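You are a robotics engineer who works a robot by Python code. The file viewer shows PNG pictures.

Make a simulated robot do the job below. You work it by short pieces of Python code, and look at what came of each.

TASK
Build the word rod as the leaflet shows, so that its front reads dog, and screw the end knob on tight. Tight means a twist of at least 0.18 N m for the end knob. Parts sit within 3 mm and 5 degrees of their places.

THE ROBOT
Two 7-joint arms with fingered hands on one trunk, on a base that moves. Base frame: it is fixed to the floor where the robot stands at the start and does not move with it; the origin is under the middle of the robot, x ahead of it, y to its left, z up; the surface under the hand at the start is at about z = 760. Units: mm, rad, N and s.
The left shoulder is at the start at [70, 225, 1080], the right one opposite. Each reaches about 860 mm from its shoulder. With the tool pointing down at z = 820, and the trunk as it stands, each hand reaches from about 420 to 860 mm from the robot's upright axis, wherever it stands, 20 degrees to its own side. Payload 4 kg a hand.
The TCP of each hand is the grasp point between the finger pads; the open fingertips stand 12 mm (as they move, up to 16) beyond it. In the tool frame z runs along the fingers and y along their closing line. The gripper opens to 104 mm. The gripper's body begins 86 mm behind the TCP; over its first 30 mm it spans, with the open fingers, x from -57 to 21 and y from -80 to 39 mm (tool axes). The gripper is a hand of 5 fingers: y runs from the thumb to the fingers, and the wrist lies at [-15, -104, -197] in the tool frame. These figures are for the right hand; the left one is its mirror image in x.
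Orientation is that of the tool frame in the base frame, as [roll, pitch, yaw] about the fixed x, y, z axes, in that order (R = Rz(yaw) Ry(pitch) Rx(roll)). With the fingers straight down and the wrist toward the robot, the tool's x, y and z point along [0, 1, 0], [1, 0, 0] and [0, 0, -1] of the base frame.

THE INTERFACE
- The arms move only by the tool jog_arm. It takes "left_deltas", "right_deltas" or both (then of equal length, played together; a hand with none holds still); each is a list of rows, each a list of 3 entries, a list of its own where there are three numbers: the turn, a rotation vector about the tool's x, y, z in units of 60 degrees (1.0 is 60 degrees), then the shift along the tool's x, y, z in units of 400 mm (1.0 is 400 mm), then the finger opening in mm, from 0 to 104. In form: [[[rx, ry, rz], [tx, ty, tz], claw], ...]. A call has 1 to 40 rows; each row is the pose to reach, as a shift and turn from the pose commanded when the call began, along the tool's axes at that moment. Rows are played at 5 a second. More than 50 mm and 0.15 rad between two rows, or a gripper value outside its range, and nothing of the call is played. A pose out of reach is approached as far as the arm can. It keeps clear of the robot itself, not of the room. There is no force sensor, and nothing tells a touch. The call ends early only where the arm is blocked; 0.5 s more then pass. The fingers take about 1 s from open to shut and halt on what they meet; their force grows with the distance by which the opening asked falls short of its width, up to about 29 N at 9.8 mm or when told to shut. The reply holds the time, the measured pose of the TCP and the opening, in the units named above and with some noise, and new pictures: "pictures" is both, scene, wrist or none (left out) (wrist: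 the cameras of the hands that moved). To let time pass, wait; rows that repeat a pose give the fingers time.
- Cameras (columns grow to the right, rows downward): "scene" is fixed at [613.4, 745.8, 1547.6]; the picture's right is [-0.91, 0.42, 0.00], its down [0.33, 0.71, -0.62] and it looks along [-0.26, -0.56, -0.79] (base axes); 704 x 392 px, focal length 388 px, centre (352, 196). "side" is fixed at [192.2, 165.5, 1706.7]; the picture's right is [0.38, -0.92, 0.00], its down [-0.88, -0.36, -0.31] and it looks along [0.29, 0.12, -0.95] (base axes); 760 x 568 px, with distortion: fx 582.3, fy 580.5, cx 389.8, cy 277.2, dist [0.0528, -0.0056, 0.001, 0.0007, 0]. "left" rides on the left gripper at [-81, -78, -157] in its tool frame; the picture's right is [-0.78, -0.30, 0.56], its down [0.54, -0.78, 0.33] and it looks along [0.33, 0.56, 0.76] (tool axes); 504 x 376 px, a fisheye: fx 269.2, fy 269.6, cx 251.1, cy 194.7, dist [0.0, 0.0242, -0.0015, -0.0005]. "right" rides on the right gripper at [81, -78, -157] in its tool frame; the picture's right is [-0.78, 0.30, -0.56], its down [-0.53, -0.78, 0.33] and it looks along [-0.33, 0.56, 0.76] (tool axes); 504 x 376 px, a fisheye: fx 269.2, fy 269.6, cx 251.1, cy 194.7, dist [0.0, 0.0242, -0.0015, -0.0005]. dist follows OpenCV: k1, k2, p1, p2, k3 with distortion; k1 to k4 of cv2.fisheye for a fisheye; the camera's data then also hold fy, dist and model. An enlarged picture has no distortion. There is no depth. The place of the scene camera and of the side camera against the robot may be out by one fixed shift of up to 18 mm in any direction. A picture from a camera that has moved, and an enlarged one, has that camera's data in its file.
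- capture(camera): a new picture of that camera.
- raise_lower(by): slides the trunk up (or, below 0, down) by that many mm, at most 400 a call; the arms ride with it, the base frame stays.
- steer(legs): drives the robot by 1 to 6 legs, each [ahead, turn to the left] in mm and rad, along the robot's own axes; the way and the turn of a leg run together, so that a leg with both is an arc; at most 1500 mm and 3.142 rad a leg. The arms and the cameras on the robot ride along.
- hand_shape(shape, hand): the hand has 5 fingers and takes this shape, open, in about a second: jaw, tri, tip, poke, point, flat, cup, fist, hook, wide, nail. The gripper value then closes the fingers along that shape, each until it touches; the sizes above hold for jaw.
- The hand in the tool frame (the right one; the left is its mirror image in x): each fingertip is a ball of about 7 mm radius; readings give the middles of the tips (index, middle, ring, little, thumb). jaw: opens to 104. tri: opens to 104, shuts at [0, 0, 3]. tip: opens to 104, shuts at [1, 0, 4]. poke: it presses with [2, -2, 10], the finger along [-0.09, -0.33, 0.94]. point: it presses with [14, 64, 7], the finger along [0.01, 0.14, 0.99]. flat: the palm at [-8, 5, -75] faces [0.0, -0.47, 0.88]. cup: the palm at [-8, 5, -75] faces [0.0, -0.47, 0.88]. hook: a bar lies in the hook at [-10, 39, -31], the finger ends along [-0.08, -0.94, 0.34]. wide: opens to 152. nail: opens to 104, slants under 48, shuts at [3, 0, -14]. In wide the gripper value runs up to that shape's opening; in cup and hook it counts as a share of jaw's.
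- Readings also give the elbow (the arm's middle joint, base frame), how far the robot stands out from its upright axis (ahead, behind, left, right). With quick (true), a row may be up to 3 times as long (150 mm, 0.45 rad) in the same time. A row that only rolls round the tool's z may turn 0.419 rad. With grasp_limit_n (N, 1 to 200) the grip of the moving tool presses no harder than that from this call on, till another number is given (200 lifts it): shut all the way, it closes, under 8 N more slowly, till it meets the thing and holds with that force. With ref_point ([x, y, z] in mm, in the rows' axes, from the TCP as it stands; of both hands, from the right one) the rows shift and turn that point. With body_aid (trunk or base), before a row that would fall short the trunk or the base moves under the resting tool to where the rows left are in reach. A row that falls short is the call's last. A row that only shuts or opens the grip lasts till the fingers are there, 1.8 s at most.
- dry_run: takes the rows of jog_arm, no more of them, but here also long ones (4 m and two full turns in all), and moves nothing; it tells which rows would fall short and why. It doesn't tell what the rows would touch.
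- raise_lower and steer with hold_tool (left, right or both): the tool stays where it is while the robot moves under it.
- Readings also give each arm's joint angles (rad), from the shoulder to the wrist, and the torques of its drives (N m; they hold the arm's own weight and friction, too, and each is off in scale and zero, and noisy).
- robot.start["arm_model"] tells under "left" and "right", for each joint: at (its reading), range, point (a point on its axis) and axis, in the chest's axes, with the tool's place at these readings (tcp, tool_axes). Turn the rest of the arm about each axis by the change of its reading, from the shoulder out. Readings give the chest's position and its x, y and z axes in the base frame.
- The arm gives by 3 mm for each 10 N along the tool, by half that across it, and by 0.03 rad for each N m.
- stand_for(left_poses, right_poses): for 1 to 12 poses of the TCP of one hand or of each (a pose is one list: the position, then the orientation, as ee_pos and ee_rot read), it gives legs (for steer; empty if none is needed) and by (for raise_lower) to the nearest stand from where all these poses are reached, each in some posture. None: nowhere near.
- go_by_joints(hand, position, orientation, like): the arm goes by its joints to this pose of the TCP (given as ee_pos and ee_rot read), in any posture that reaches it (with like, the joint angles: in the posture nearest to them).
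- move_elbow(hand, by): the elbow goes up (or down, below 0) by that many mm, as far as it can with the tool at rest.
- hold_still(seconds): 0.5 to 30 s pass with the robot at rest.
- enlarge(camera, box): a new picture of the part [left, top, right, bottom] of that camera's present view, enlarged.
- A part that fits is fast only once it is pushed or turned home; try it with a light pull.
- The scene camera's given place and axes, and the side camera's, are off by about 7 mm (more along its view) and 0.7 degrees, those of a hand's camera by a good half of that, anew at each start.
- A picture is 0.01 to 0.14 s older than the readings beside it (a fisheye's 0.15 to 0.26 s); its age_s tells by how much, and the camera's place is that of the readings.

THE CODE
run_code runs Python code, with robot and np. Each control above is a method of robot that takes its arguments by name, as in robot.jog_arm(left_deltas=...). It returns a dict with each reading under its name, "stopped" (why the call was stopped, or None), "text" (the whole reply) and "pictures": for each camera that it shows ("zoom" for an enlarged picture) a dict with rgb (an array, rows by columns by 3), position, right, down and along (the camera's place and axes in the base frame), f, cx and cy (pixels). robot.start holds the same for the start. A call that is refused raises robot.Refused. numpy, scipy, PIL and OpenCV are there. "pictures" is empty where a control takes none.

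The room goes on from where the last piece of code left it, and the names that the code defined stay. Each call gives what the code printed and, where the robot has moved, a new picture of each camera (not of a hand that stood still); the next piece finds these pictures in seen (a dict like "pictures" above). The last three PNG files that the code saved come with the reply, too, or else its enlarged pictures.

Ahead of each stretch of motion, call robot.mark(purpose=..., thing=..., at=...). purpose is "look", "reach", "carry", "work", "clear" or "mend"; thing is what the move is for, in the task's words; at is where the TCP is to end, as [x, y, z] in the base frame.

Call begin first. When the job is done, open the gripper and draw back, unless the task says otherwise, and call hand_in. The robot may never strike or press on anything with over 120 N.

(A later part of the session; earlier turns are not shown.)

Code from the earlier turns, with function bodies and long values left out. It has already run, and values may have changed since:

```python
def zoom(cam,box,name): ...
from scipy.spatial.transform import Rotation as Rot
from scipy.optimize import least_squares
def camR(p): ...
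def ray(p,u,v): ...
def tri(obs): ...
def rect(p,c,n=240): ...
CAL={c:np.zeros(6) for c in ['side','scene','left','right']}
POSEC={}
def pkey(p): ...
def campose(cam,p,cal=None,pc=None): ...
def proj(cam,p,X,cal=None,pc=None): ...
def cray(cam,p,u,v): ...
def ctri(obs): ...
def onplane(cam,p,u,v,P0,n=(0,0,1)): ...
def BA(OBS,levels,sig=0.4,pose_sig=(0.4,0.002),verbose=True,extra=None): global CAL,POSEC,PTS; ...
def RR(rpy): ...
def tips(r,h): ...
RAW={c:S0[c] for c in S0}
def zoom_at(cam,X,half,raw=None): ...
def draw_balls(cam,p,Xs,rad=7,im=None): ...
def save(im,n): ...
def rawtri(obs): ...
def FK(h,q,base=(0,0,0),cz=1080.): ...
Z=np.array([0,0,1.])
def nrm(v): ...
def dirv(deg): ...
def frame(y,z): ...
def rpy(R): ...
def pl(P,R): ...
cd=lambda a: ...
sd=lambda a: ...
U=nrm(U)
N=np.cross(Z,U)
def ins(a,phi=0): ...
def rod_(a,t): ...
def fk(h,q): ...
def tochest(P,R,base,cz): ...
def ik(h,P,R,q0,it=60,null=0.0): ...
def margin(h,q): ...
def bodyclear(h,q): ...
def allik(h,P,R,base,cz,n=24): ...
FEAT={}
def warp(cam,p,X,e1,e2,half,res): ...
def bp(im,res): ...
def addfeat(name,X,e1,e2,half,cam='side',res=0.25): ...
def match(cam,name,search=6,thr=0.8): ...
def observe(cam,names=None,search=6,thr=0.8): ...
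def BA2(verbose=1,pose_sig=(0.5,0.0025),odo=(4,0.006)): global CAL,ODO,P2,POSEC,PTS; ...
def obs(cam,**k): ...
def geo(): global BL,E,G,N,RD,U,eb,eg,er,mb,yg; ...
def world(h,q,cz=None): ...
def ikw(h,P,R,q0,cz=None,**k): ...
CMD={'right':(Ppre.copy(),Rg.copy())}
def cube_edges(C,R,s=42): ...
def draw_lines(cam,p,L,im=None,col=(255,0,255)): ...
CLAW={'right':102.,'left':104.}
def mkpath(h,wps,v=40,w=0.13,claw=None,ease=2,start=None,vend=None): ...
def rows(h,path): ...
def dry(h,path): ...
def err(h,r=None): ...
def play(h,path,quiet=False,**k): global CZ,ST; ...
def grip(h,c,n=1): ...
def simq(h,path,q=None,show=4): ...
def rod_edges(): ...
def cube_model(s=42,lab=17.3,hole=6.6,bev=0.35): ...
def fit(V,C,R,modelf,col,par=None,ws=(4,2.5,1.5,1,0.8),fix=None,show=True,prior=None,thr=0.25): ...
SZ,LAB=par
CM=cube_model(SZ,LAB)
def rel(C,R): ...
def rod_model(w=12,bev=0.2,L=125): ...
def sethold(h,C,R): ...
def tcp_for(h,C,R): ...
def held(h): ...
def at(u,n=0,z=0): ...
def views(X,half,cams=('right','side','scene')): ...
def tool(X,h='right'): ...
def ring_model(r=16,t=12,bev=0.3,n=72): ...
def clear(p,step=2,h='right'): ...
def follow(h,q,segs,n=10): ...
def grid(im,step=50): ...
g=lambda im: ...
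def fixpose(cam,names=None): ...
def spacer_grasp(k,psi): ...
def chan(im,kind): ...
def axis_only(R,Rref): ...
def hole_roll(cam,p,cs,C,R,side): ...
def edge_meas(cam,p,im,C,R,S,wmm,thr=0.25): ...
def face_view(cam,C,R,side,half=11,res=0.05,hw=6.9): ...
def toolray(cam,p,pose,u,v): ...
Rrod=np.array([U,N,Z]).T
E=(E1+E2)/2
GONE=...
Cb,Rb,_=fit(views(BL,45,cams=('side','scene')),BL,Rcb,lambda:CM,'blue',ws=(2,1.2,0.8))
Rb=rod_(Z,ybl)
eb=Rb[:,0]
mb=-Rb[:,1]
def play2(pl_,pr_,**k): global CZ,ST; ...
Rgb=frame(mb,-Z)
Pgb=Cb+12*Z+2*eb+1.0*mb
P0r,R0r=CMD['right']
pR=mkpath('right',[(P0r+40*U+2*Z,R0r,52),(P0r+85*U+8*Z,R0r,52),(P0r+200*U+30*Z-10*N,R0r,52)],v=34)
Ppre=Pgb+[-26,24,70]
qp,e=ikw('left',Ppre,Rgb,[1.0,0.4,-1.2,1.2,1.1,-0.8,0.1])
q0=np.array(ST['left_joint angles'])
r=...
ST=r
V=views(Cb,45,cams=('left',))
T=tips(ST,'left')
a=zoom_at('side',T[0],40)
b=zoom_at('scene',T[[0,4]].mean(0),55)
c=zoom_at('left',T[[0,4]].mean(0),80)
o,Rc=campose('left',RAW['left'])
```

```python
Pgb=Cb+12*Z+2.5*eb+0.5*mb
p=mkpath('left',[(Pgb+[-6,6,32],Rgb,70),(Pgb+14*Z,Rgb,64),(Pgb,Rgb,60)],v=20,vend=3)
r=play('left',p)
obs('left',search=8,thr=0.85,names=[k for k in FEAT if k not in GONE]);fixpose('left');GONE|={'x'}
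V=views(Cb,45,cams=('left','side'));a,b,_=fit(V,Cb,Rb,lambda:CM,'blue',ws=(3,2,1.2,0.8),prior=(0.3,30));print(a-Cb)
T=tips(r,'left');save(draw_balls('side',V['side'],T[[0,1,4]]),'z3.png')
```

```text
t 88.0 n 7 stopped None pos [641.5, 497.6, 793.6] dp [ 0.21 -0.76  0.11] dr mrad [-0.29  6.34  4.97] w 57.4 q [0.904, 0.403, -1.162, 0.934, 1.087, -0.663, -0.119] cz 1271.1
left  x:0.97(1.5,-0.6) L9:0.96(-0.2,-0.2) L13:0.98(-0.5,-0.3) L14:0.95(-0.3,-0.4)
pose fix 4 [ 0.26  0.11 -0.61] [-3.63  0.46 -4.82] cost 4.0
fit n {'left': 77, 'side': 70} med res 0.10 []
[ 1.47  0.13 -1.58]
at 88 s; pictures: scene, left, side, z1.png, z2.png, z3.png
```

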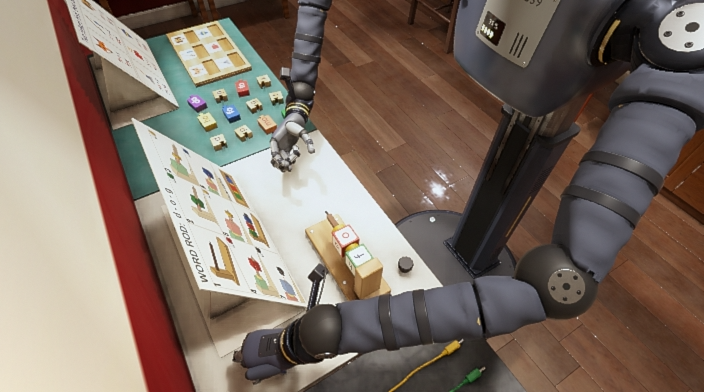

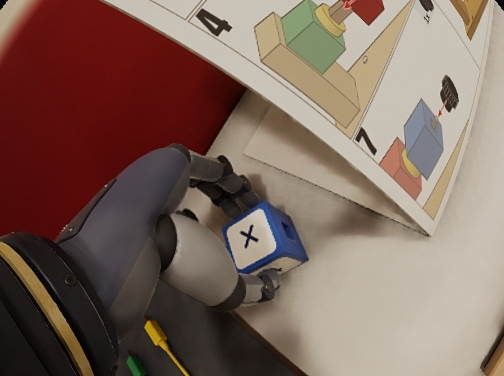

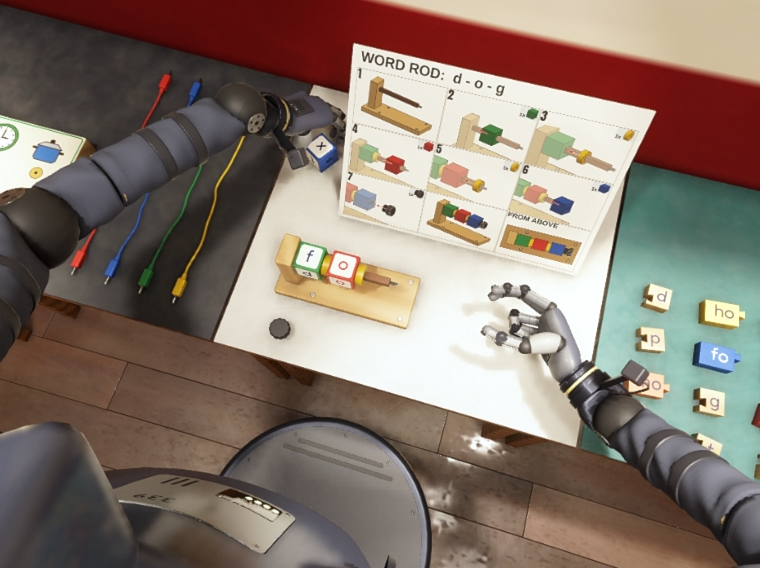

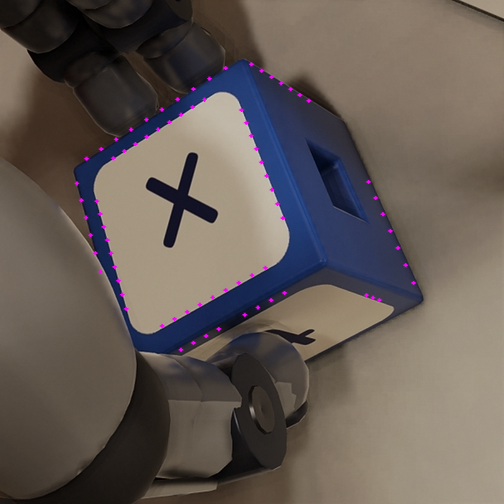

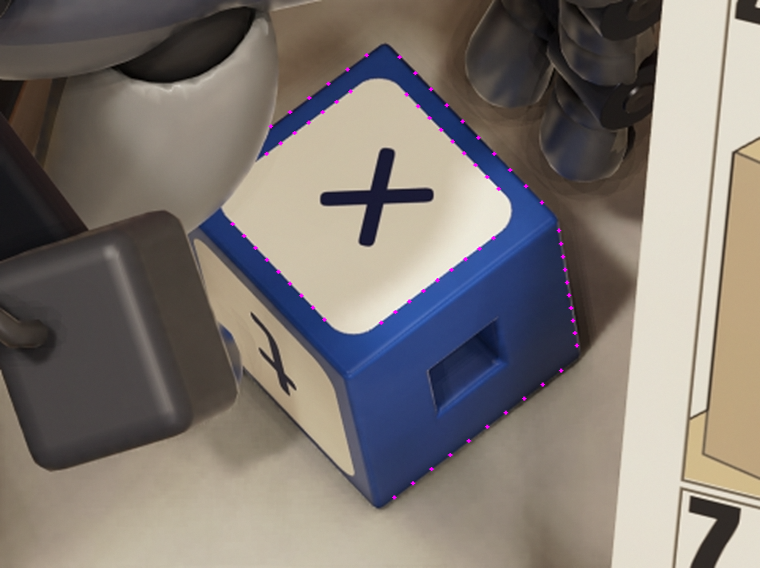

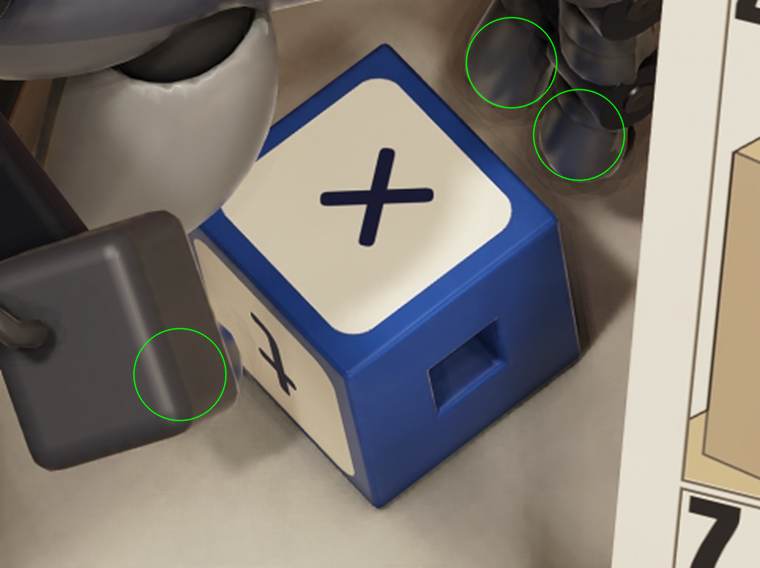

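```python
print(r['left_fingertips'])
r=play('left',grip('left',0),grasp_limit_n=25);print(r['left_fingertips'])
V=views(Cb,45,cams=('left','side'));Cb1,Rb1,_=fit({'side':V['side']},Cb,Rb,lambda:CM,'blue',ws=(4,3,2,1.2,0.8),prior=(0.1,10));print(Cb1-Cb,np.degrees(rpy(Rb1)),tool(Cb1,'left'))
save(V['left']['rgb'],'z2.png')
sethold('left',Cb1,Rb1)
P0,R0=CMD['left']
def yawed(R,deg): return rod_(Z,np.radians(deg))@R
Pm=np.array([505,400,925.])
pa=[(P0+[-6,6,40],R0),([575,500,895],yawed(R0,-25)),(Pm,yawed(R0,-85))]
p=mkpath('left',pa,claw=0,v=35);q=simq('left',p,show=2);clear(p,h='left')
Pi,Ri=tcp_for('left',at(40),Rrod)
p2=mkpath('left',[(Pi+[8,0,45],yawed(Ri,8)),(Pi,Ri),tcp_for('left',at(-20),Rrod)],claw=0,start=p[-1][:2]);simq('left',p2,q=q,show=2);clear(p2,h='left')
print(robot.dry_run(left_deltas=rows('left',p+p2))['text'][:400])
```

```text
[[-7.7, 36.1, 3.1], [9.4, 36.8, 3.7], [25.3, -6.7, -54.5], [35.3, -8.3, -61.6], [0.2, -36.5, 2.0]]
t 90.0 n 1 stopped None pos [641.3, 497.3, 793.8] dp [ 0.01 -1.06  0.31] dr mrad [1.08 4.57 4.97] w 32.3 q [0.902, 0.405, -1.162, 0.937, 1.082, -0.661, -0.113] cz 1271.1
[[-8.2, 23.8, 4.5], [10.4, 22.7, 4.3], [24.1, -6.4, -63.1], [35.1, -7.3, -67.1], [0.0, -27.0, 3.0]]
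fit n {'side': 69} med res 0.05 []
[ 0.08 -0.33 -0.36] [ 0.55  0.03 65.61] [-2.76 -0.28 12.36]
0 [640. 500. 805.] [ 0.91  0.42 -1.16  0.98  1.08 -0.68 -0.1 ] elb [ 270.  656. 1088.] err 0.000
2 [621. 504. 858.] [ 0.94  0.55 -1.15  1.21  1.09 -0.79 -0.06] elb [ 257.  692. 1106.] err 0.000
4 [587. 501. 888.] [ 0.95  0.65 -1.14  1.34  1.31 -0.87 -0.36] elb [ 244.  718. 1119.] err 0.000
6 [561. 496. 902.] [ 0.96  0.67 -1.12  1.38  1.49 -0.98 -0.66] elb [ 241.  725. 1125.] err 0.000
8 [539. 479. 913.] [ 0.98  0.66 -1.12  1.38  1.6  -1.1  -0.9 ] elb [ 246.  721. 1127.] err 0.000
10 [521. 453. 920.] [ 1.01  0.6  -1.13  1.37  1.67 -1.23 -1.09] elb [ 261.  707. 1128.] err 0.000
12 [508. 419. 924.] [ 1.05  0.5  -1.17  1.31  1.71 -1.35 -1.26] elb [ 282.  680. 1130.] err 0.000
14 [505. 400. 925.] [ 1.07  0.44 -1.19  1.26  1.73 -1.41 -1.35] elb [ 295.  661. 1132.] err 0.000
worst margin 0.60
[640. 500. 805.] lowest 0 [685. 479. 810.] cam [535. 461. 962.] wrist [ 553.  559. 1002.]
[621. 504. 858.] lowest 0 [665. 479. 863.] cam [ 514.  472. 1015.] wrist [ 538.  568. 1055.]
[587. 501. 888.] lowest 0 [623. 467. 893.] cam [ 475.  498. 1045.] wrist [ 523.  585. 1085.]
[561. 496. 902.] lowest 0 [587. 453. 907.] cam [ 452.  521. 1059.] wrist [ 521.  593. 1099.]
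[539. 479. 913.] lowest 0 [553. 431. 918.] cam [ 439.  532. 1070.] wrist [ 524.  583. 1110.]
[521. 453. 920.] lowest 0 [522. 403. 925.] cam [ 438.  529. 1077.] wrist [ 533.  558. 1117.]
[508. 419. 924.] lowest 0 [497. 371. 929.] cam [ 447.  514. 1081.] wrist [ 547.  517. 1121.]
[505. 400. 925.] lowest 0 [487. 353. 930.] cam [ 457.  502. 1082.] wrist [ 556.  492. 1122.]
[505. 400. 925.] lowest 0 [487. 353. 930.] cam [ 457.  502. 1082.] wrist [ 556.  492. 1122.]
0 [503. 388. 925.] [ 1.08  0.4  -1.21  1.25  1.73 -1.42 -1.37] elb [ 301.  652. 1132.] err 0.000
2 [494. 335. 924.] [ 1.12  0.25 -1.26  1.15  1.74 -1.49 -1.48] elb [ 323.  605. 1135.] err 0.000
4 [481. 283. 921.] [ 1.15  0.07 -1.32  1.    1.76 -1.57 -1.65] elb [ 339.  547. 1142.] err 0.000
6 [469. 250. 915.] [ 1.18 -0.09 -1.39  0.85  1.76 -1.66 -1.86] elb [ 344.  496. 1151.] err 0.000
8 [456. 238. 906.] [ 1.19 -0.19 -1.46  0.74  1.76 -1.74 -2.07] elb [ 343.  461. 1156.] err 0.000
10 [443. 260. 860.] [ 1.14 -0.18 -1.54  0.73  1.72 -1.74 -2.23] elb [ 336.  465. 1138.] err 0.000
12 [441. 298. 860.] [ 1.15 -0.05 -1.55  0.89  1.74 -1.73 -2.21] elb [ 338.  508. 1136.] err 0.000
worst margin 0.14
[503. 388. 925.] lowest 0 [484. 342. 930.] cam [ 459.  492. 1082.] wrist [ 558.  478. 1122.]
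[494. 335. 924.] lowest 0 [465. 293. 929.] cam [ 472.  445. 1081.] wrist [ 565.  412. 1121.]
[481. 283. 921.] lowest 0 [444. 250. 927.] cam [ 487.  396. 1078.] wrist [ 570.  341. 1118.]
[469. 250. 915.] lowest 0 [425. 227. 921.] cam [ 502.  358. 1072.] wrist [ 569.  285. 1112.]
[456. 238. 906.] lowest 0 [407. 226. 911.] cam [ 514.  335. 1062.] wrist [ 562.  248. 1102.]
[443. 260. 860.] lowest 0 [393. 256. 866.] cam [ 515.  348. 1017.] wrist [ 550.  255. 1056.]
[441. 298. 860.] lowest 0 [391. 293. 866.] cam [ 512.  386. 1017.] wrist [ 547.  293. 1056.]
[441. 298. 860.] lowest 0 [391. 293. 866.] cam [ 512.  386. 1017.] wrist [ 547.  293. 1056.]
every row is in reach
left fingertips at the last pose, as now bent (base frame): [[416.0, 303.0, 857.0], [418.0, 286.0, 857.0], [450.0, 275.0, 923.0], [452.0, 263.0, 928.0], [467.0, 300.0, 857.0]]
at 90 s; pictures: scene, left, side, z1.png, z2.png
```

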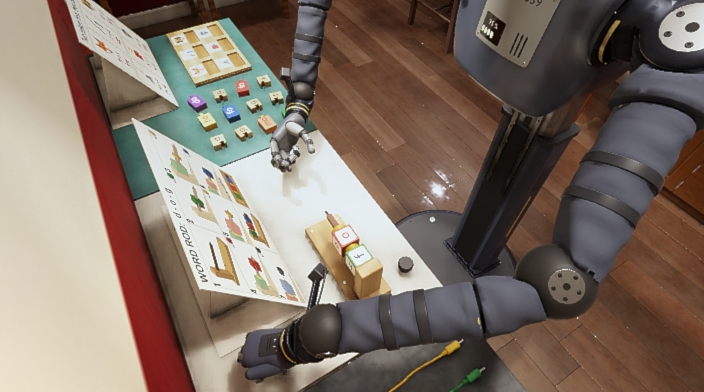

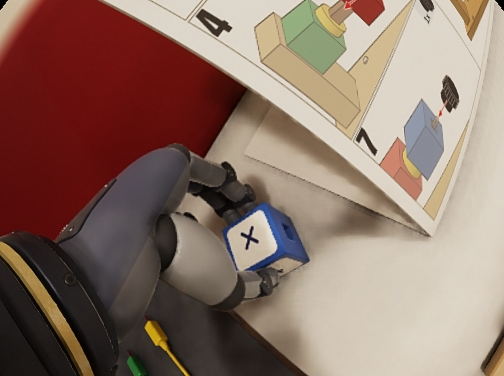

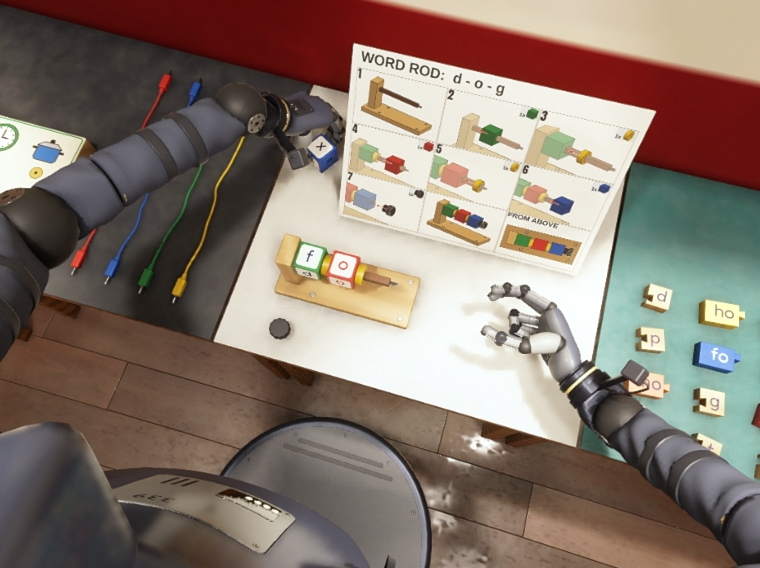

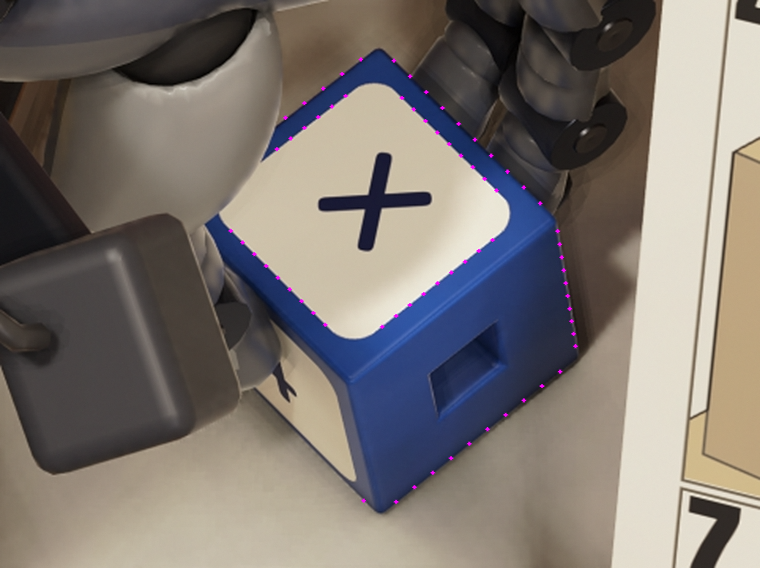

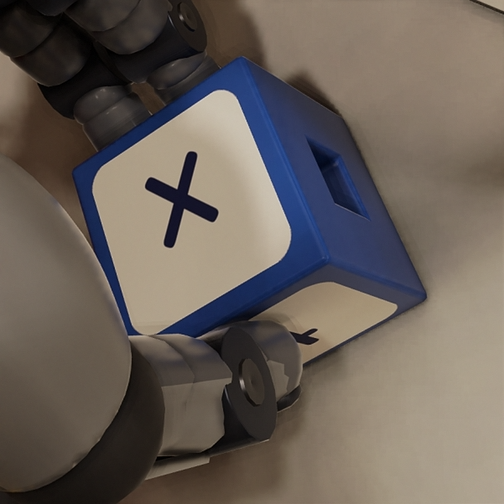

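```python
Pm=np.array([500,410,925.])
print(proj('right',robot.capture(camera='right')['pictures']['right'],Pm-12*Z))
p=mkpath('left',[(P0+[-6,6,40],R0),([572,500,895],yawed(R0,-22)),(Pm,yawed(R0,-66))],claw=0,v=38)
robot.mark(purpose='carry',thing='blue cube',at=[float(x) for x in tcp_for('left',at(-20),Rrod)[0]])
r=play('left',p)
V=views(held('left')[0],34,cams=('right','side','left'))
for i,c in enumerate(V): save(V[c]['rgb'],'z%d.png'%(i+1))
```

```text
[142.58 217.77]
t 93.0 n 13 stopped None pos [500.8, 409.1, 924.8] dp [ 0.8 -0.9 -0.2] dr mrad [ 1.56 -1.04  3.89] w 32.3 q [1.023, 0.567, -1.182, 1.463, 1.641, -1.206, -1.004] cz 1269.7
at 93 s; pictures: scene, left, side, z1.png, z2.png, z3.png
```

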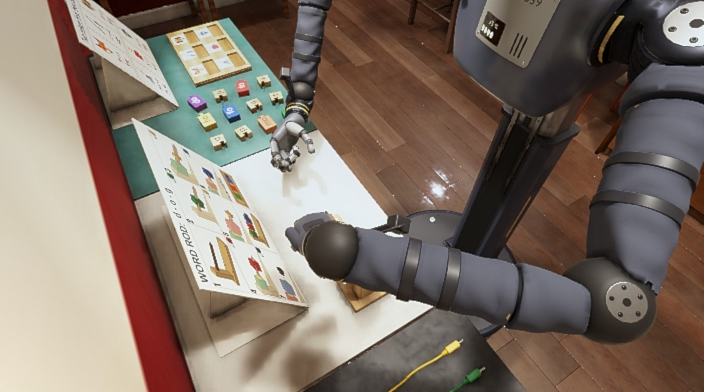

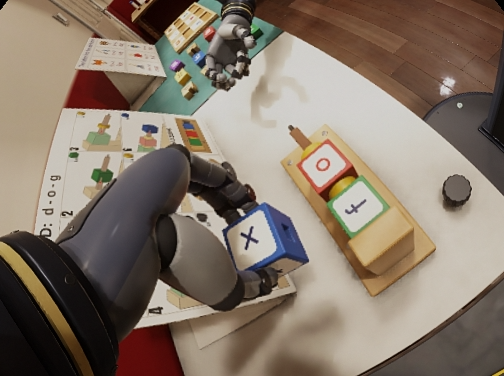

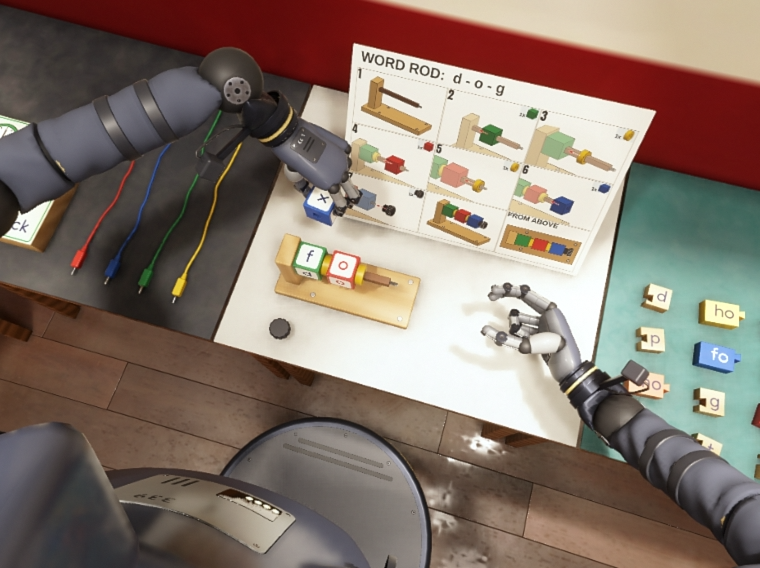

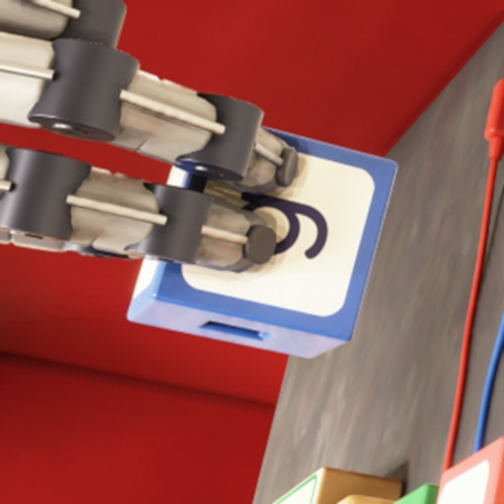

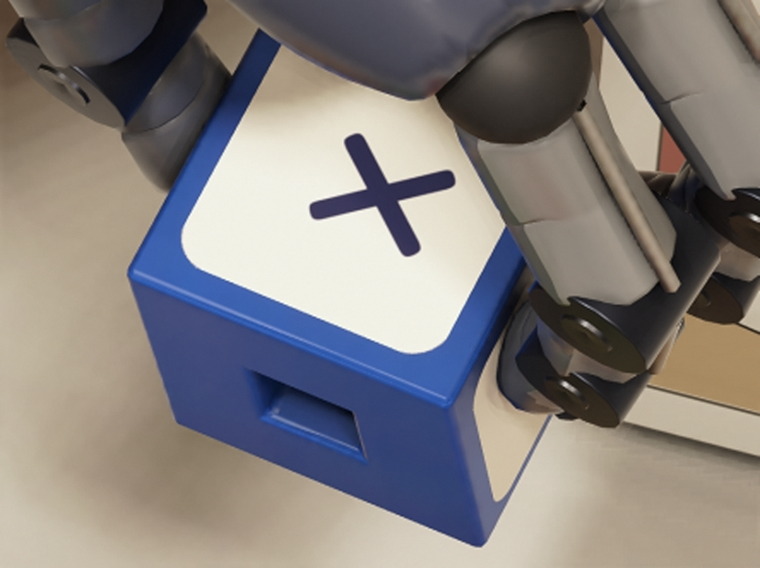

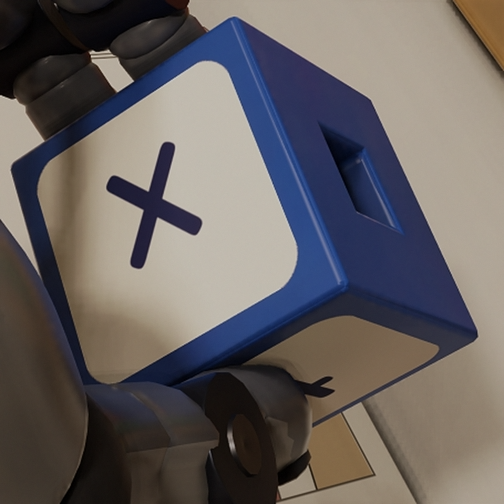

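```python
obs('right',search=6,thr=0.85,names=[k for k in FEAT if k[0]=='L']);fixpose('right')
C1,R1,_=fit({c:V[c] for c in('side','right')},*held('left'),lambda:CM,'blue',ws=(3,2,1.2,0.8),show=False);print(C1-held('left')[0],np.degrees(Rot.from_matrix(R1@held('left')[1].T).as_rotvec()))
X=C1-R1[:,1]*21;p_=zoom_at('right',X,22);w,_=warp('right',p_,X,R1[:,0],-R1[:,2],21,0.06)
save((255*np.clip(w/255,0,1)**0.6).astype(np.uint8),'z1.png');save(g(p_['rgb']),'z2.png')
```

```text
right  L0:0.95(-0.4,-0.1) L1:0.93(-0.0,0.0) L2:0.85(0.1,0.2) L3:0.97(-0.5,-0.1) L4:0.98(-0.3,0.0) L5:0.99(0.0,0.3) L9:0.98(-0.9,-0.1) L10:0.98(-0.7,0.1) L11:0.98(-0.3,0.1) L12:0.98(-0.2,0.2) L13:0.99(-1.0,0.2) L14:0.96(-1.2,0.2) L15:1.00(-0.5,0.3) L16:0.99(-0.2,0.3) L17:0.99(-0.2,0.3) L18:0.98(-0.4,0.3)
pose fix 16 [-0.18  0.25  0.15] [ 1.81  1.13 -1.57] cost 1.5
fit n {'side': 68, 'right': 42} med res 0.09 []
[ 2.09  0.73 -1.3 ] [-0.7   0.28 -0.64]
at 93 s; pictures: z1.png, z2.png
```

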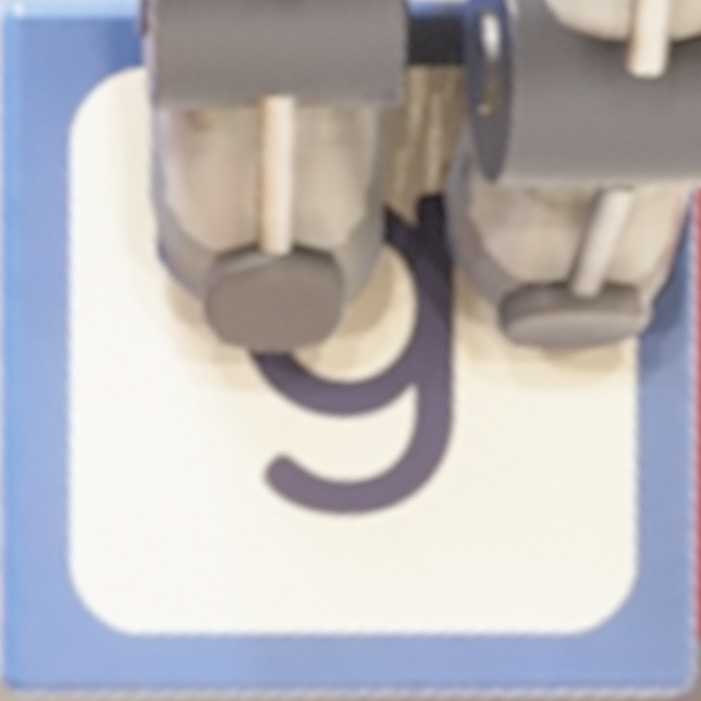

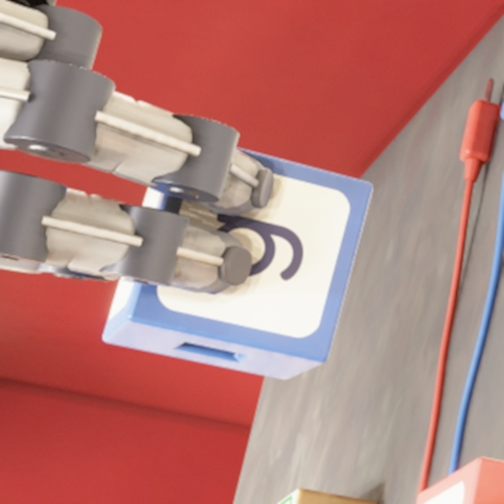

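```python
sethold('left',C1,R1)
Pi,Ri=tcp_for('left',at(42),Rrod)
p=mkpath('left',[([492,290,915],yawed(Ri,42)),(Pi+[14,-2,22],yawed(Ri,10)),(Pi,Ri)],claw=0,v=35)
q=simq('left',p,show=2);clear(p,h='left')
d=robot.dry_run(left_deltas=rows('left',p+[tcp_for('left',at(-20),Rrod)+(0,)]))['text'];print(d[:300])
if 'every row is in reach' in d:
    r=play('left',p)
    obs('left',search=8,thr=0.85,names=[k for k in FEAT if k not in GONE]);fixpose('left')
    V=views(at(34),48,cams=('right','side','scene'))
    C1,R1,_=fit(V,*held('left'),lambda:CM,'blue',ws=(4,3,2,1.2,0.8));print(*rel(C1,R1))
    for cs in(['side','scene'],['right','side']):
        a,b,_=fit({c:V[c] for c in cs},C1,R1,lambda:CM,'blue',ws=(1.2,0.8),show=False);print(cs,*rel(a,b))
```

```text
0 [500. 402. 925.] [ 1.03  0.54 -1.19  1.44  1.65 -1.22 -1.03] elb [ 273.  691. 1126.] err 0.000
2 [499. 362. 924.] [ 1.07  0.41 -1.22  1.33  1.68 -1.31 -1.19] elb [ 298.  653. 1126.] err 0.000
4 [496. 321. 920.] [ 1.11  0.25 -1.26  1.18  1.72 -1.41 -1.38] elb [ 321.  604. 1130.] err 0.000
6 [492. 288. 915.] [ 1.14  0.1  -1.31  1.01  1.74 -1.52 -1.6 ] elb [ 336.  555. 1138.] err 0.000
8 [481. 257. 905.] [ 1.17 -0.06 -1.37  0.84  1.75 -1.61 -1.81] elb [ 343.  504. 1145.] err 0.000
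10 [465. 237. 889.] [ 1.17 -0.19 -1.44  0.7   1.74 -1.68 -2.03] elb [ 340.  461. 1147.] err 0.000
12 [450. 237. 867.] [ 1.15 -0.25 -1.51  0.64  1.71 -1.73 -2.21] elb [ 334.  442. 1142.] err 0.000
13 [447. 238. 862.] [ 1.14 -0.25 -1.53  0.64  1.71 -1.73 -2.25] elb [ 333.  440. 1141.] err 0.000
worst margin 0.15
[500. 402. 925.] lowest 0 [496. 352. 930.] cam [ 425.  485. 1082.] wrist [ 522.  504. 1122.]
[499. 362. 924.] lowest 0 [486. 314. 929.] cam [ 441.  459. 1080.] wrist [ 541.  459. 1121.]
[496. 321. 920.] lowest 0 [472. 278. 925.] cam [ 463.  429. 1077.] wrist [ 559.  405. 1117.]
[492. 288. 915.] lowest 0 [458. 252. 920.] cam [ 484.  401. 1071.] wrist [ 572.  355. 1112.]
[481. 257. 905.] lowest 0 [439. 230. 910.] cam [ 501.  368. 1062.] wrist [ 575.  303. 1102.]
[465. 237. 889.] lowest 0 [418. 220. 894.] cam [ 511.  340. 1046.] wrist [ 567.  259. 1086.]
[450. 237. 867.] lowest 0 [401. 230. 872.] cam [ 515.  329. 1024.] wrist [ 554.  238. 1065.]
[447. 238. 862.] lowest 0 [397. 233. 867.] cam [ 515.  327. 1018.] wrist [ 551.  235. 1059.]
every row is in reach
left fingertips at the last pose, as now bent (base frame): [[415.0, 305.0, 858.0], [417.0, 287.0, 858.0], [446.0, 276.0, 928.0], [449.0, 264.0, 932.0], [466.0, 302.0, 859.0]]
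t 96.3 n 14 stopped None pos [447.8, 236.5, 862.2] dp [ 1.21 -1.5   0.54] dr mrad [ 1.42 -1.69 -0.44] w 32.3 q [1.164, -0.248, -1.581, 0.644, 1.763, -1.712, -2.244] cz 1269.7
left  sA:no(0.35) sB:no(0.58) sC:no(0.26) sD:no(0.37) L13:0.97(1.9,-0.4) T2:no(0.19) T3:no(0.15)
pose fix 1 [ 0.57 -0.44 -0.15] [ 0.76  2.43 -4.44] cost 1.8
fit n {'right': 74, 'side': 1, 'scene': 75} med res 0.18 []
u,n,z from rod end [40.52  1.86  1.36] turn deg about u,n,z [ 0.81  0.46 -1.36]
fit n {'side': 1, 'scene': 75} med res 0.09 []
['side', 'scene'] u,n,z from rod end [39.93  2.38  2.7 ] turn deg about u,n,z [ 0.69 -0.58 -0.  ]
fit n {'right': 75, 'side': 1} med res 0.06 []
['right', 'side'] u,n,z from rod end [39.61  1.67  0.97] turn deg about u,n,z [0.22 1.03 0.48]
at 96 s; pictures: scene, left, side, z1.png, z2.png, z3.png
```

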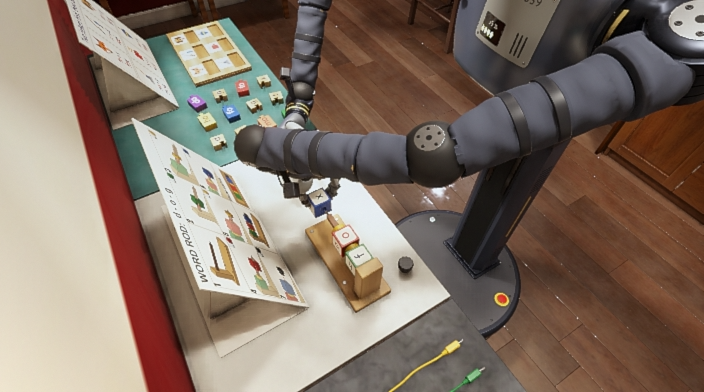

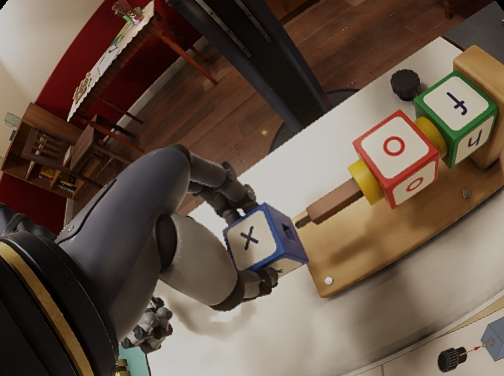

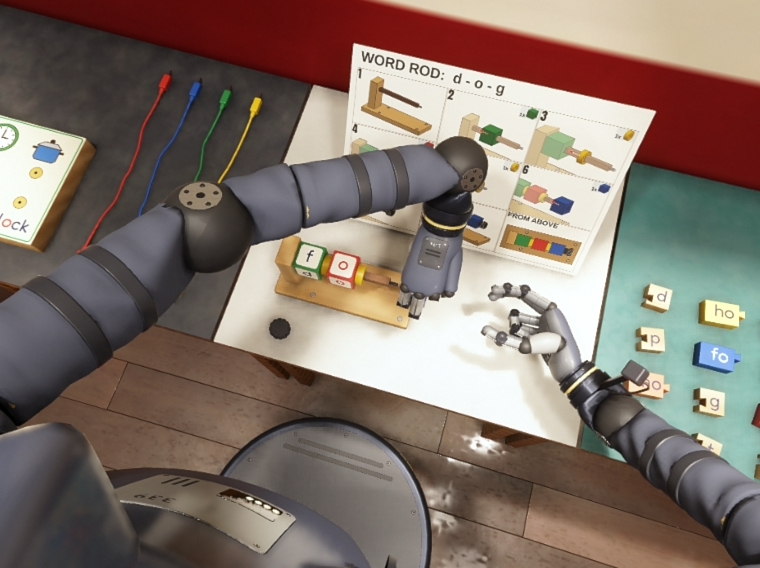

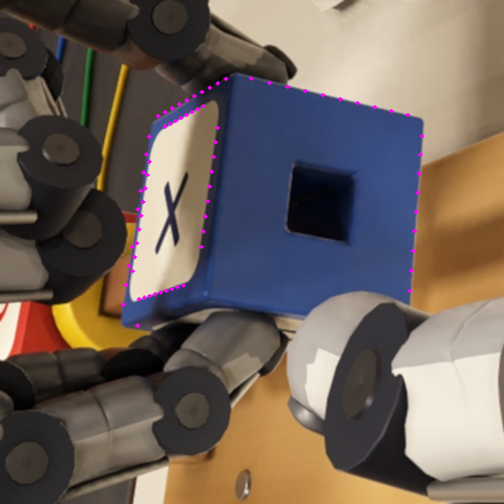

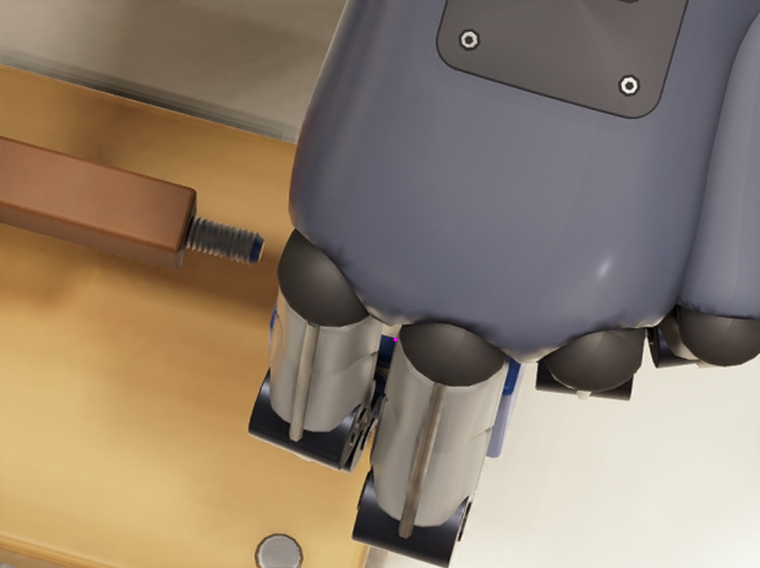

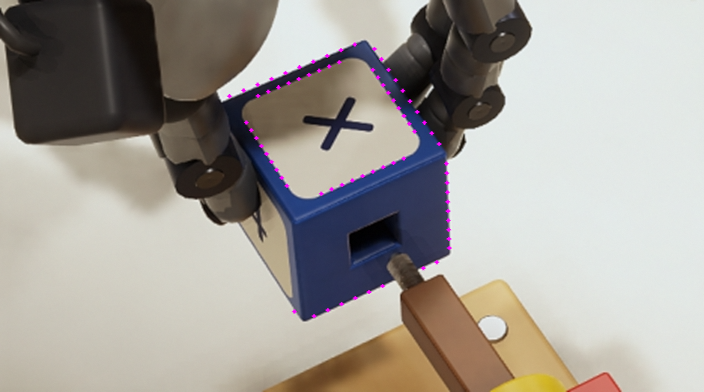

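```python
print(pkey(RAW['right']) in POSEC, pkey(RAW['left']) in POSEC)
Cg_,Rg_,_=fit(views(at(-127),45,cams=('side','scene')),at(-127.2),Rrod,lambda:CM,'green',ws=(2,1.2,0.8),show=False);print('green',*rel(Cg_,Rg_))
Cr_,Rr_,_=fit(views(at(-73),45,cams=('side','scene')),at(-73.5),Rrod,lambda:CM,'red',ws=(2,1.2,0.8),show=False);print('red',*rel(Cr_,Rr_))
def pin(cam,items,ws=(4,3,2,1.2,0.8)):
    """items: (zoom picture, C, R, model, colour); corrects this camera pose on known things"""
    k=pkey(items[0][0]);x=POSEC.get(k,np.zeros(6)).copy();ims=[chan(i[0]['rgb'],i[4]) for i in items]
    for w in ws:
        POSEC[k]=x;M=[edge_meas(cam,i[0],im,i[1],i[2],i[3],w) for i,im in zip(items,ims)]
        def res(y):
            r=[y[:3]/20,y[3:]/0.1]
            for i,m in zip(items,M):
                if m:
                    q=proj(cam,i[0],i[1]+np.array([i[3][a[0]][0] for a in m])@i[2].T,CAL,{k:y})
                    r.append(np.sum((q-np.array([a[1] for a in m]))*np.array([a[2] for a in m]),1)/np.array([a[3] for a in m]))
            return np.concatenate(r)
        s=least_squares(res,x,loss='cauchy',f_scale=max(0.15,w/5),x_scale=[1,1,1,.005,.005,.005]);x=s.x
    POSEC[k]=x;print('pin',[len(m) for m in M],x[:3],x[3:]*1000,'med %.2f'%np.median(np.abs(s.fun)))
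RODS=rod_model(11.9,L=36)
it=[(zoom_at('left',Cg_,42),Cg_,Rg_,CM,'green'),(zoom_at('left',Cr_,42),Cr_,Rr_,CM,'red'),(zoom_at('left',at(-12),34),E,Rrod,RODS,'rod')]
pin('left',it)
VL={'left':zoom_at('left',at(38),42),'scene':V['scene']}
C1,R1,_=fit(VL,C1,R1,lambda:CM,'blue',ws=(3,2,1.2,0.8));print(*rel(C1,R1))
a,b,_=fit({'left':VL['left']},C1,R1,lambda:CM,'blue',ws=(1.2,0.8),show=False);print(*rel(a,b))
save(draw_lines('left',it[2][0],rod_edges()),'z3.png')
```

```text
False True
fit n {'side': 98, 'scene': 71} med res 0.07 []
green u,n,z from rod end [-127.41    0.08   -0.35] turn deg about u,n,z [-0.19 -0.02 -0.07]
fit n {'side': 122, 'scene': 82} med res 0.09 []
red u,n,z from rod end [-73.33   0.18  -0.18] turn deg about u,n,z [-0.54 -0.31 -0.16]
pin [103, 106, 86] [ 1.32  0.3  -1.83] [  4.24  -9.26 -10.13] med 0.10
fit n {'left': 69, 'scene': 73} med res 0.16 []
u,n,z from rod end [41.61  1.25  0.38] turn deg about u,n,z [-0.4   0.52 -0.75]
fit n {'left': 69} med res 0.04 []
u,n,z from rod end [41.13  2.34  2.36] turn deg about u,n,z [-0.21 -0.06  0.09]
at 96 s; pictures: z1.png, z2.png, z3.png
```

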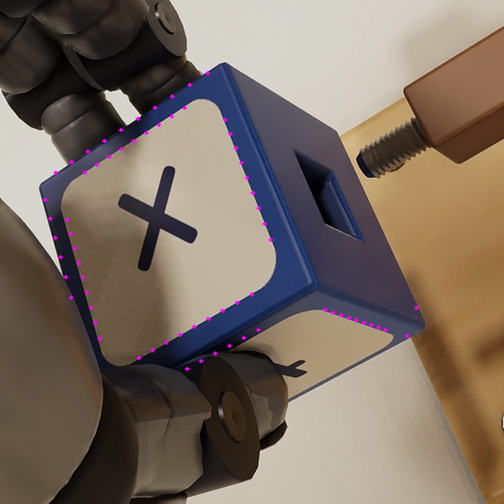

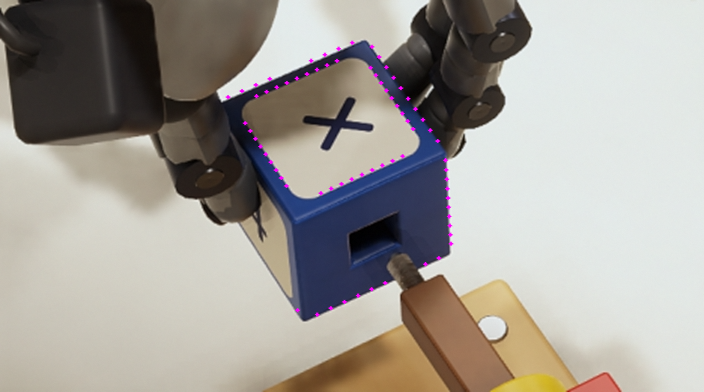

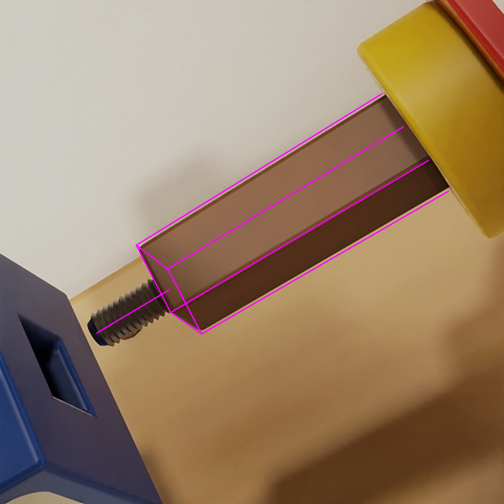

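```python
obs('right',search=6,thr=0.85,names=[k for k in FEAT if k[0]=='L']);fixpose('right')
VL['right']=zoom_at('right',at(42),40)
C1,R1,par=fit(VL,C1,R1,lambda s,l:cube_model(s,l),'blue',par=[SZ,LAB],ws=(2,1.2,0.8));print(*rel(C1,R1))
for cs in(['right','scene'],['right','left'],['right']):
    a,b,_=fit({c:VL[c] for c in cs},C1,R1,lambda:cube_model(*par),'blue',ws=(1.2,0.8),show=False);print(cs,*rel(a,b))
c=zoom_at('right',at(-70),70);save(draw_lines('right',c,cube_edges(Cr_,Rr_)+cube_edges(Cg_,Rg_)),'z2.png')
```

```text
right  L0:0.95(0.3,0.2) L1:0.92(0.6,0.3) L2:0.85(0.7,0.6) L3:0.97(0.2,0.2) L4:0.98(0.2,0.3) L5:0.99(0.5,0.6) L9:0.97(-0.4,0.1) L10:0.98(-0.1,0.2) L11:0.98(0.2,0.3) L12:0.98(0.3,0.4) L13:0.98(-0.5,0.3) L14:0.96(-0.6,0.3) L15:0.99(-0.0,0.4) L16:0.99(0.2,0.5) L17:0.99(0.1,0.4) L18:0.98(-0.1,0.4)
pose fix 16 [-0.46  0.34  0.18] [ 1.73  1.06 -1.91] cost 2.0
fit n {'left': 64, 'scene': 75, 'right': 76} med res 0.10 [41.65 17.29]
u,n,z from rod end [40.63  1.89  1.45] turn deg about u,n,z [ 0.43  0.39 -0.56]
fit n {'right': 76, 'scene': 75} med res 0.10 []
['right', 'scene'] u,n,z from rod end [40.6   1.86  1.45] turn deg about u,n,z [ 0.44  0.37 -0.34]
fit n {'right': 75, 'left': 71} med res 0.14 []
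['right', 'left'] u,n,z from rod end [41.26  1.88  1.69] turn deg about u,n,z [ 0.32  0.55 -0.75]
fit n {'right': 74} med res 0.08 []
['right'] u,n,z from rod end [40.93  1.61  1.62] turn deg about u,n,z [0.01 0.5  0.32]
at 96 s; pictures: z1.png, z3.png, z2.png
```

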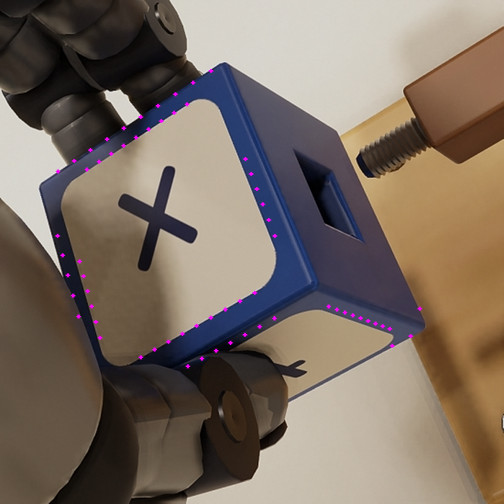

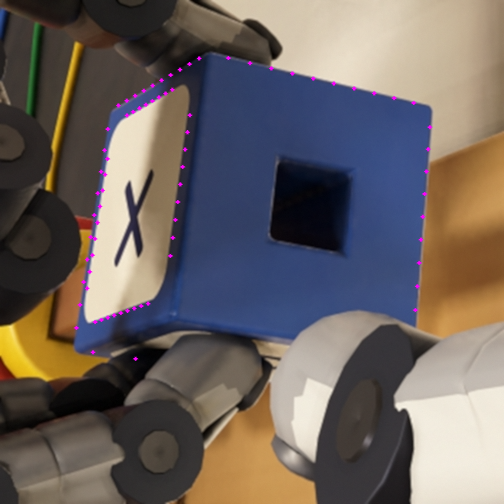

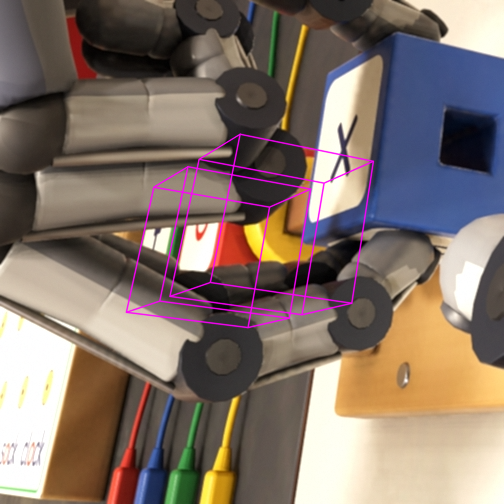

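```python
CMb=cube_model(*par);sethold('left',at(40.7,1.85,1.5),R1)
p=mkpath('left',[tcp_for('left',at(30),Rrod),tcp_for('left',at(16.5),Rrod)],v=7,ease=1,claw=0,vend=3)
r=play('left',p)
obs('right',search=6,thr=0.85,names=[k for k in FEAT if k[0]=='L']);fixpose('right')
V={c:zoom_at(c,at(16),42) for c in('right','scene')};C1,R1,_=fit(V,*held('left'),lambda:CMb,'blue',ws=(3,2,1.2,0.8));print(*rel(C1,R1))
if abs((C1-E)@U-16.5)<1.2 and np.degrees(Rot.from_matrix(Rrod.T@R1).magnitude())<2.5:
    p=mkpath('left',[tcp_for('left',at(-21),Rrod)],v=9,ease=2,claw=0,vend=3)
    r=play('left',p)
    obs('right',search=6,thr=0.85,names=[k for k in FEAT if k[0]=='L']);fixpose('right')
    V={c:zoom_at(c,at(-20),45) for c in('right','scene')};C1,R1,_=fit(V,*held('left'),lambda:CMb,'blue',ws=(3,2,1.2,0.8));print(*rel(C1,R1))
    save(views(at(-45),60,cams=('left',))['left']['rgb'],'z3.png')
```

```text
t 97.8 n 6 stopped None pos [442.6, 260.9, 860.3] dp [ 0.56 -0.99  0.11] dr mrad [ 1.32 -1.88  0.79] w 32.2 q [1.154, -0.141, -1.567, 0.792, 1.761, -1.702, -2.199] cz 1269.7
right  L0:0.95(-0.4,0.1) L1:0.93(-0.0,0.2) L2:no(0.85) L3:0.97(-0.4,0.1) L4:0.97(-0.3,0.2) L5:0.98(0.0,0.4) L9:0.97(-0.9,0.1) L10:0.98(-0.7,0.2) L11:0.98(-0.3,0.2) L12:0.98(-0.2,0.3) L13:0.98(-1.0,0.3) L14:0.95(-1.1,0.3) L15:0.99(-0.5,0.4) L16:0.99(-0.2,0.4) L17:0.99(-0.3,0.4) L18:0.99(-0.4,0.3)
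pose fix 15 [-0.18  0.22  0.05] [ 1.88  0.97 -1.59] cost 1.4
fit n {'right': 71, 'scene': 71} med res 0.11 []
u,n,z from rod end [17.46 -0.41  0.05] turn deg about u,n,z [ 0.25 -0.05 -0.53]
t 99.5 n 7 stopped None pos [437.9, 297.5, 860.7] dp [ 0.21 -1.64  0.51] dr mrad [-1.66 -2.22 -1.21] w 32.2 q [1.159, -0.01, -1.581, 0.946, 1.777, -1.688, -2.178] cz 1270.2
right  L0:0.95(0.3,0.1) L1:0.92(0.7,0.4) L2:no(0.85) L3:0.97(0.2,0.2) L4:0.98(0.3,0.3) L5:0.98(0.6,0.6) L9:0.97(-0.4,0.1) L10:0.98(-0.1,0.3) L11:0.98(0.2,0.3) L12:0.98(0.3,0.5) L13:0.98(-0.5,0.4) L14:0.91(-0.7,0.4) L15:0.99(-0.0,0.5) L16:0.99(0.3,0.6) L17:0.98(0.2,0.6) L18:0.99(-0.0,0.5)
pose fix 15 [-0.57  0.26  0.3 ] [ 1.74  1.23 -2.06] cost 2.2
fit n {'right': 73, 'scene': 49} med res 0.14 []
u,n,z from rod end [-19.4   -0.07  -0.44] turn deg about u,n,z [0.03 1.57 0.18]
at 99 s; pictures: scene, left, side, z1.png, z2.png, z3.png
```

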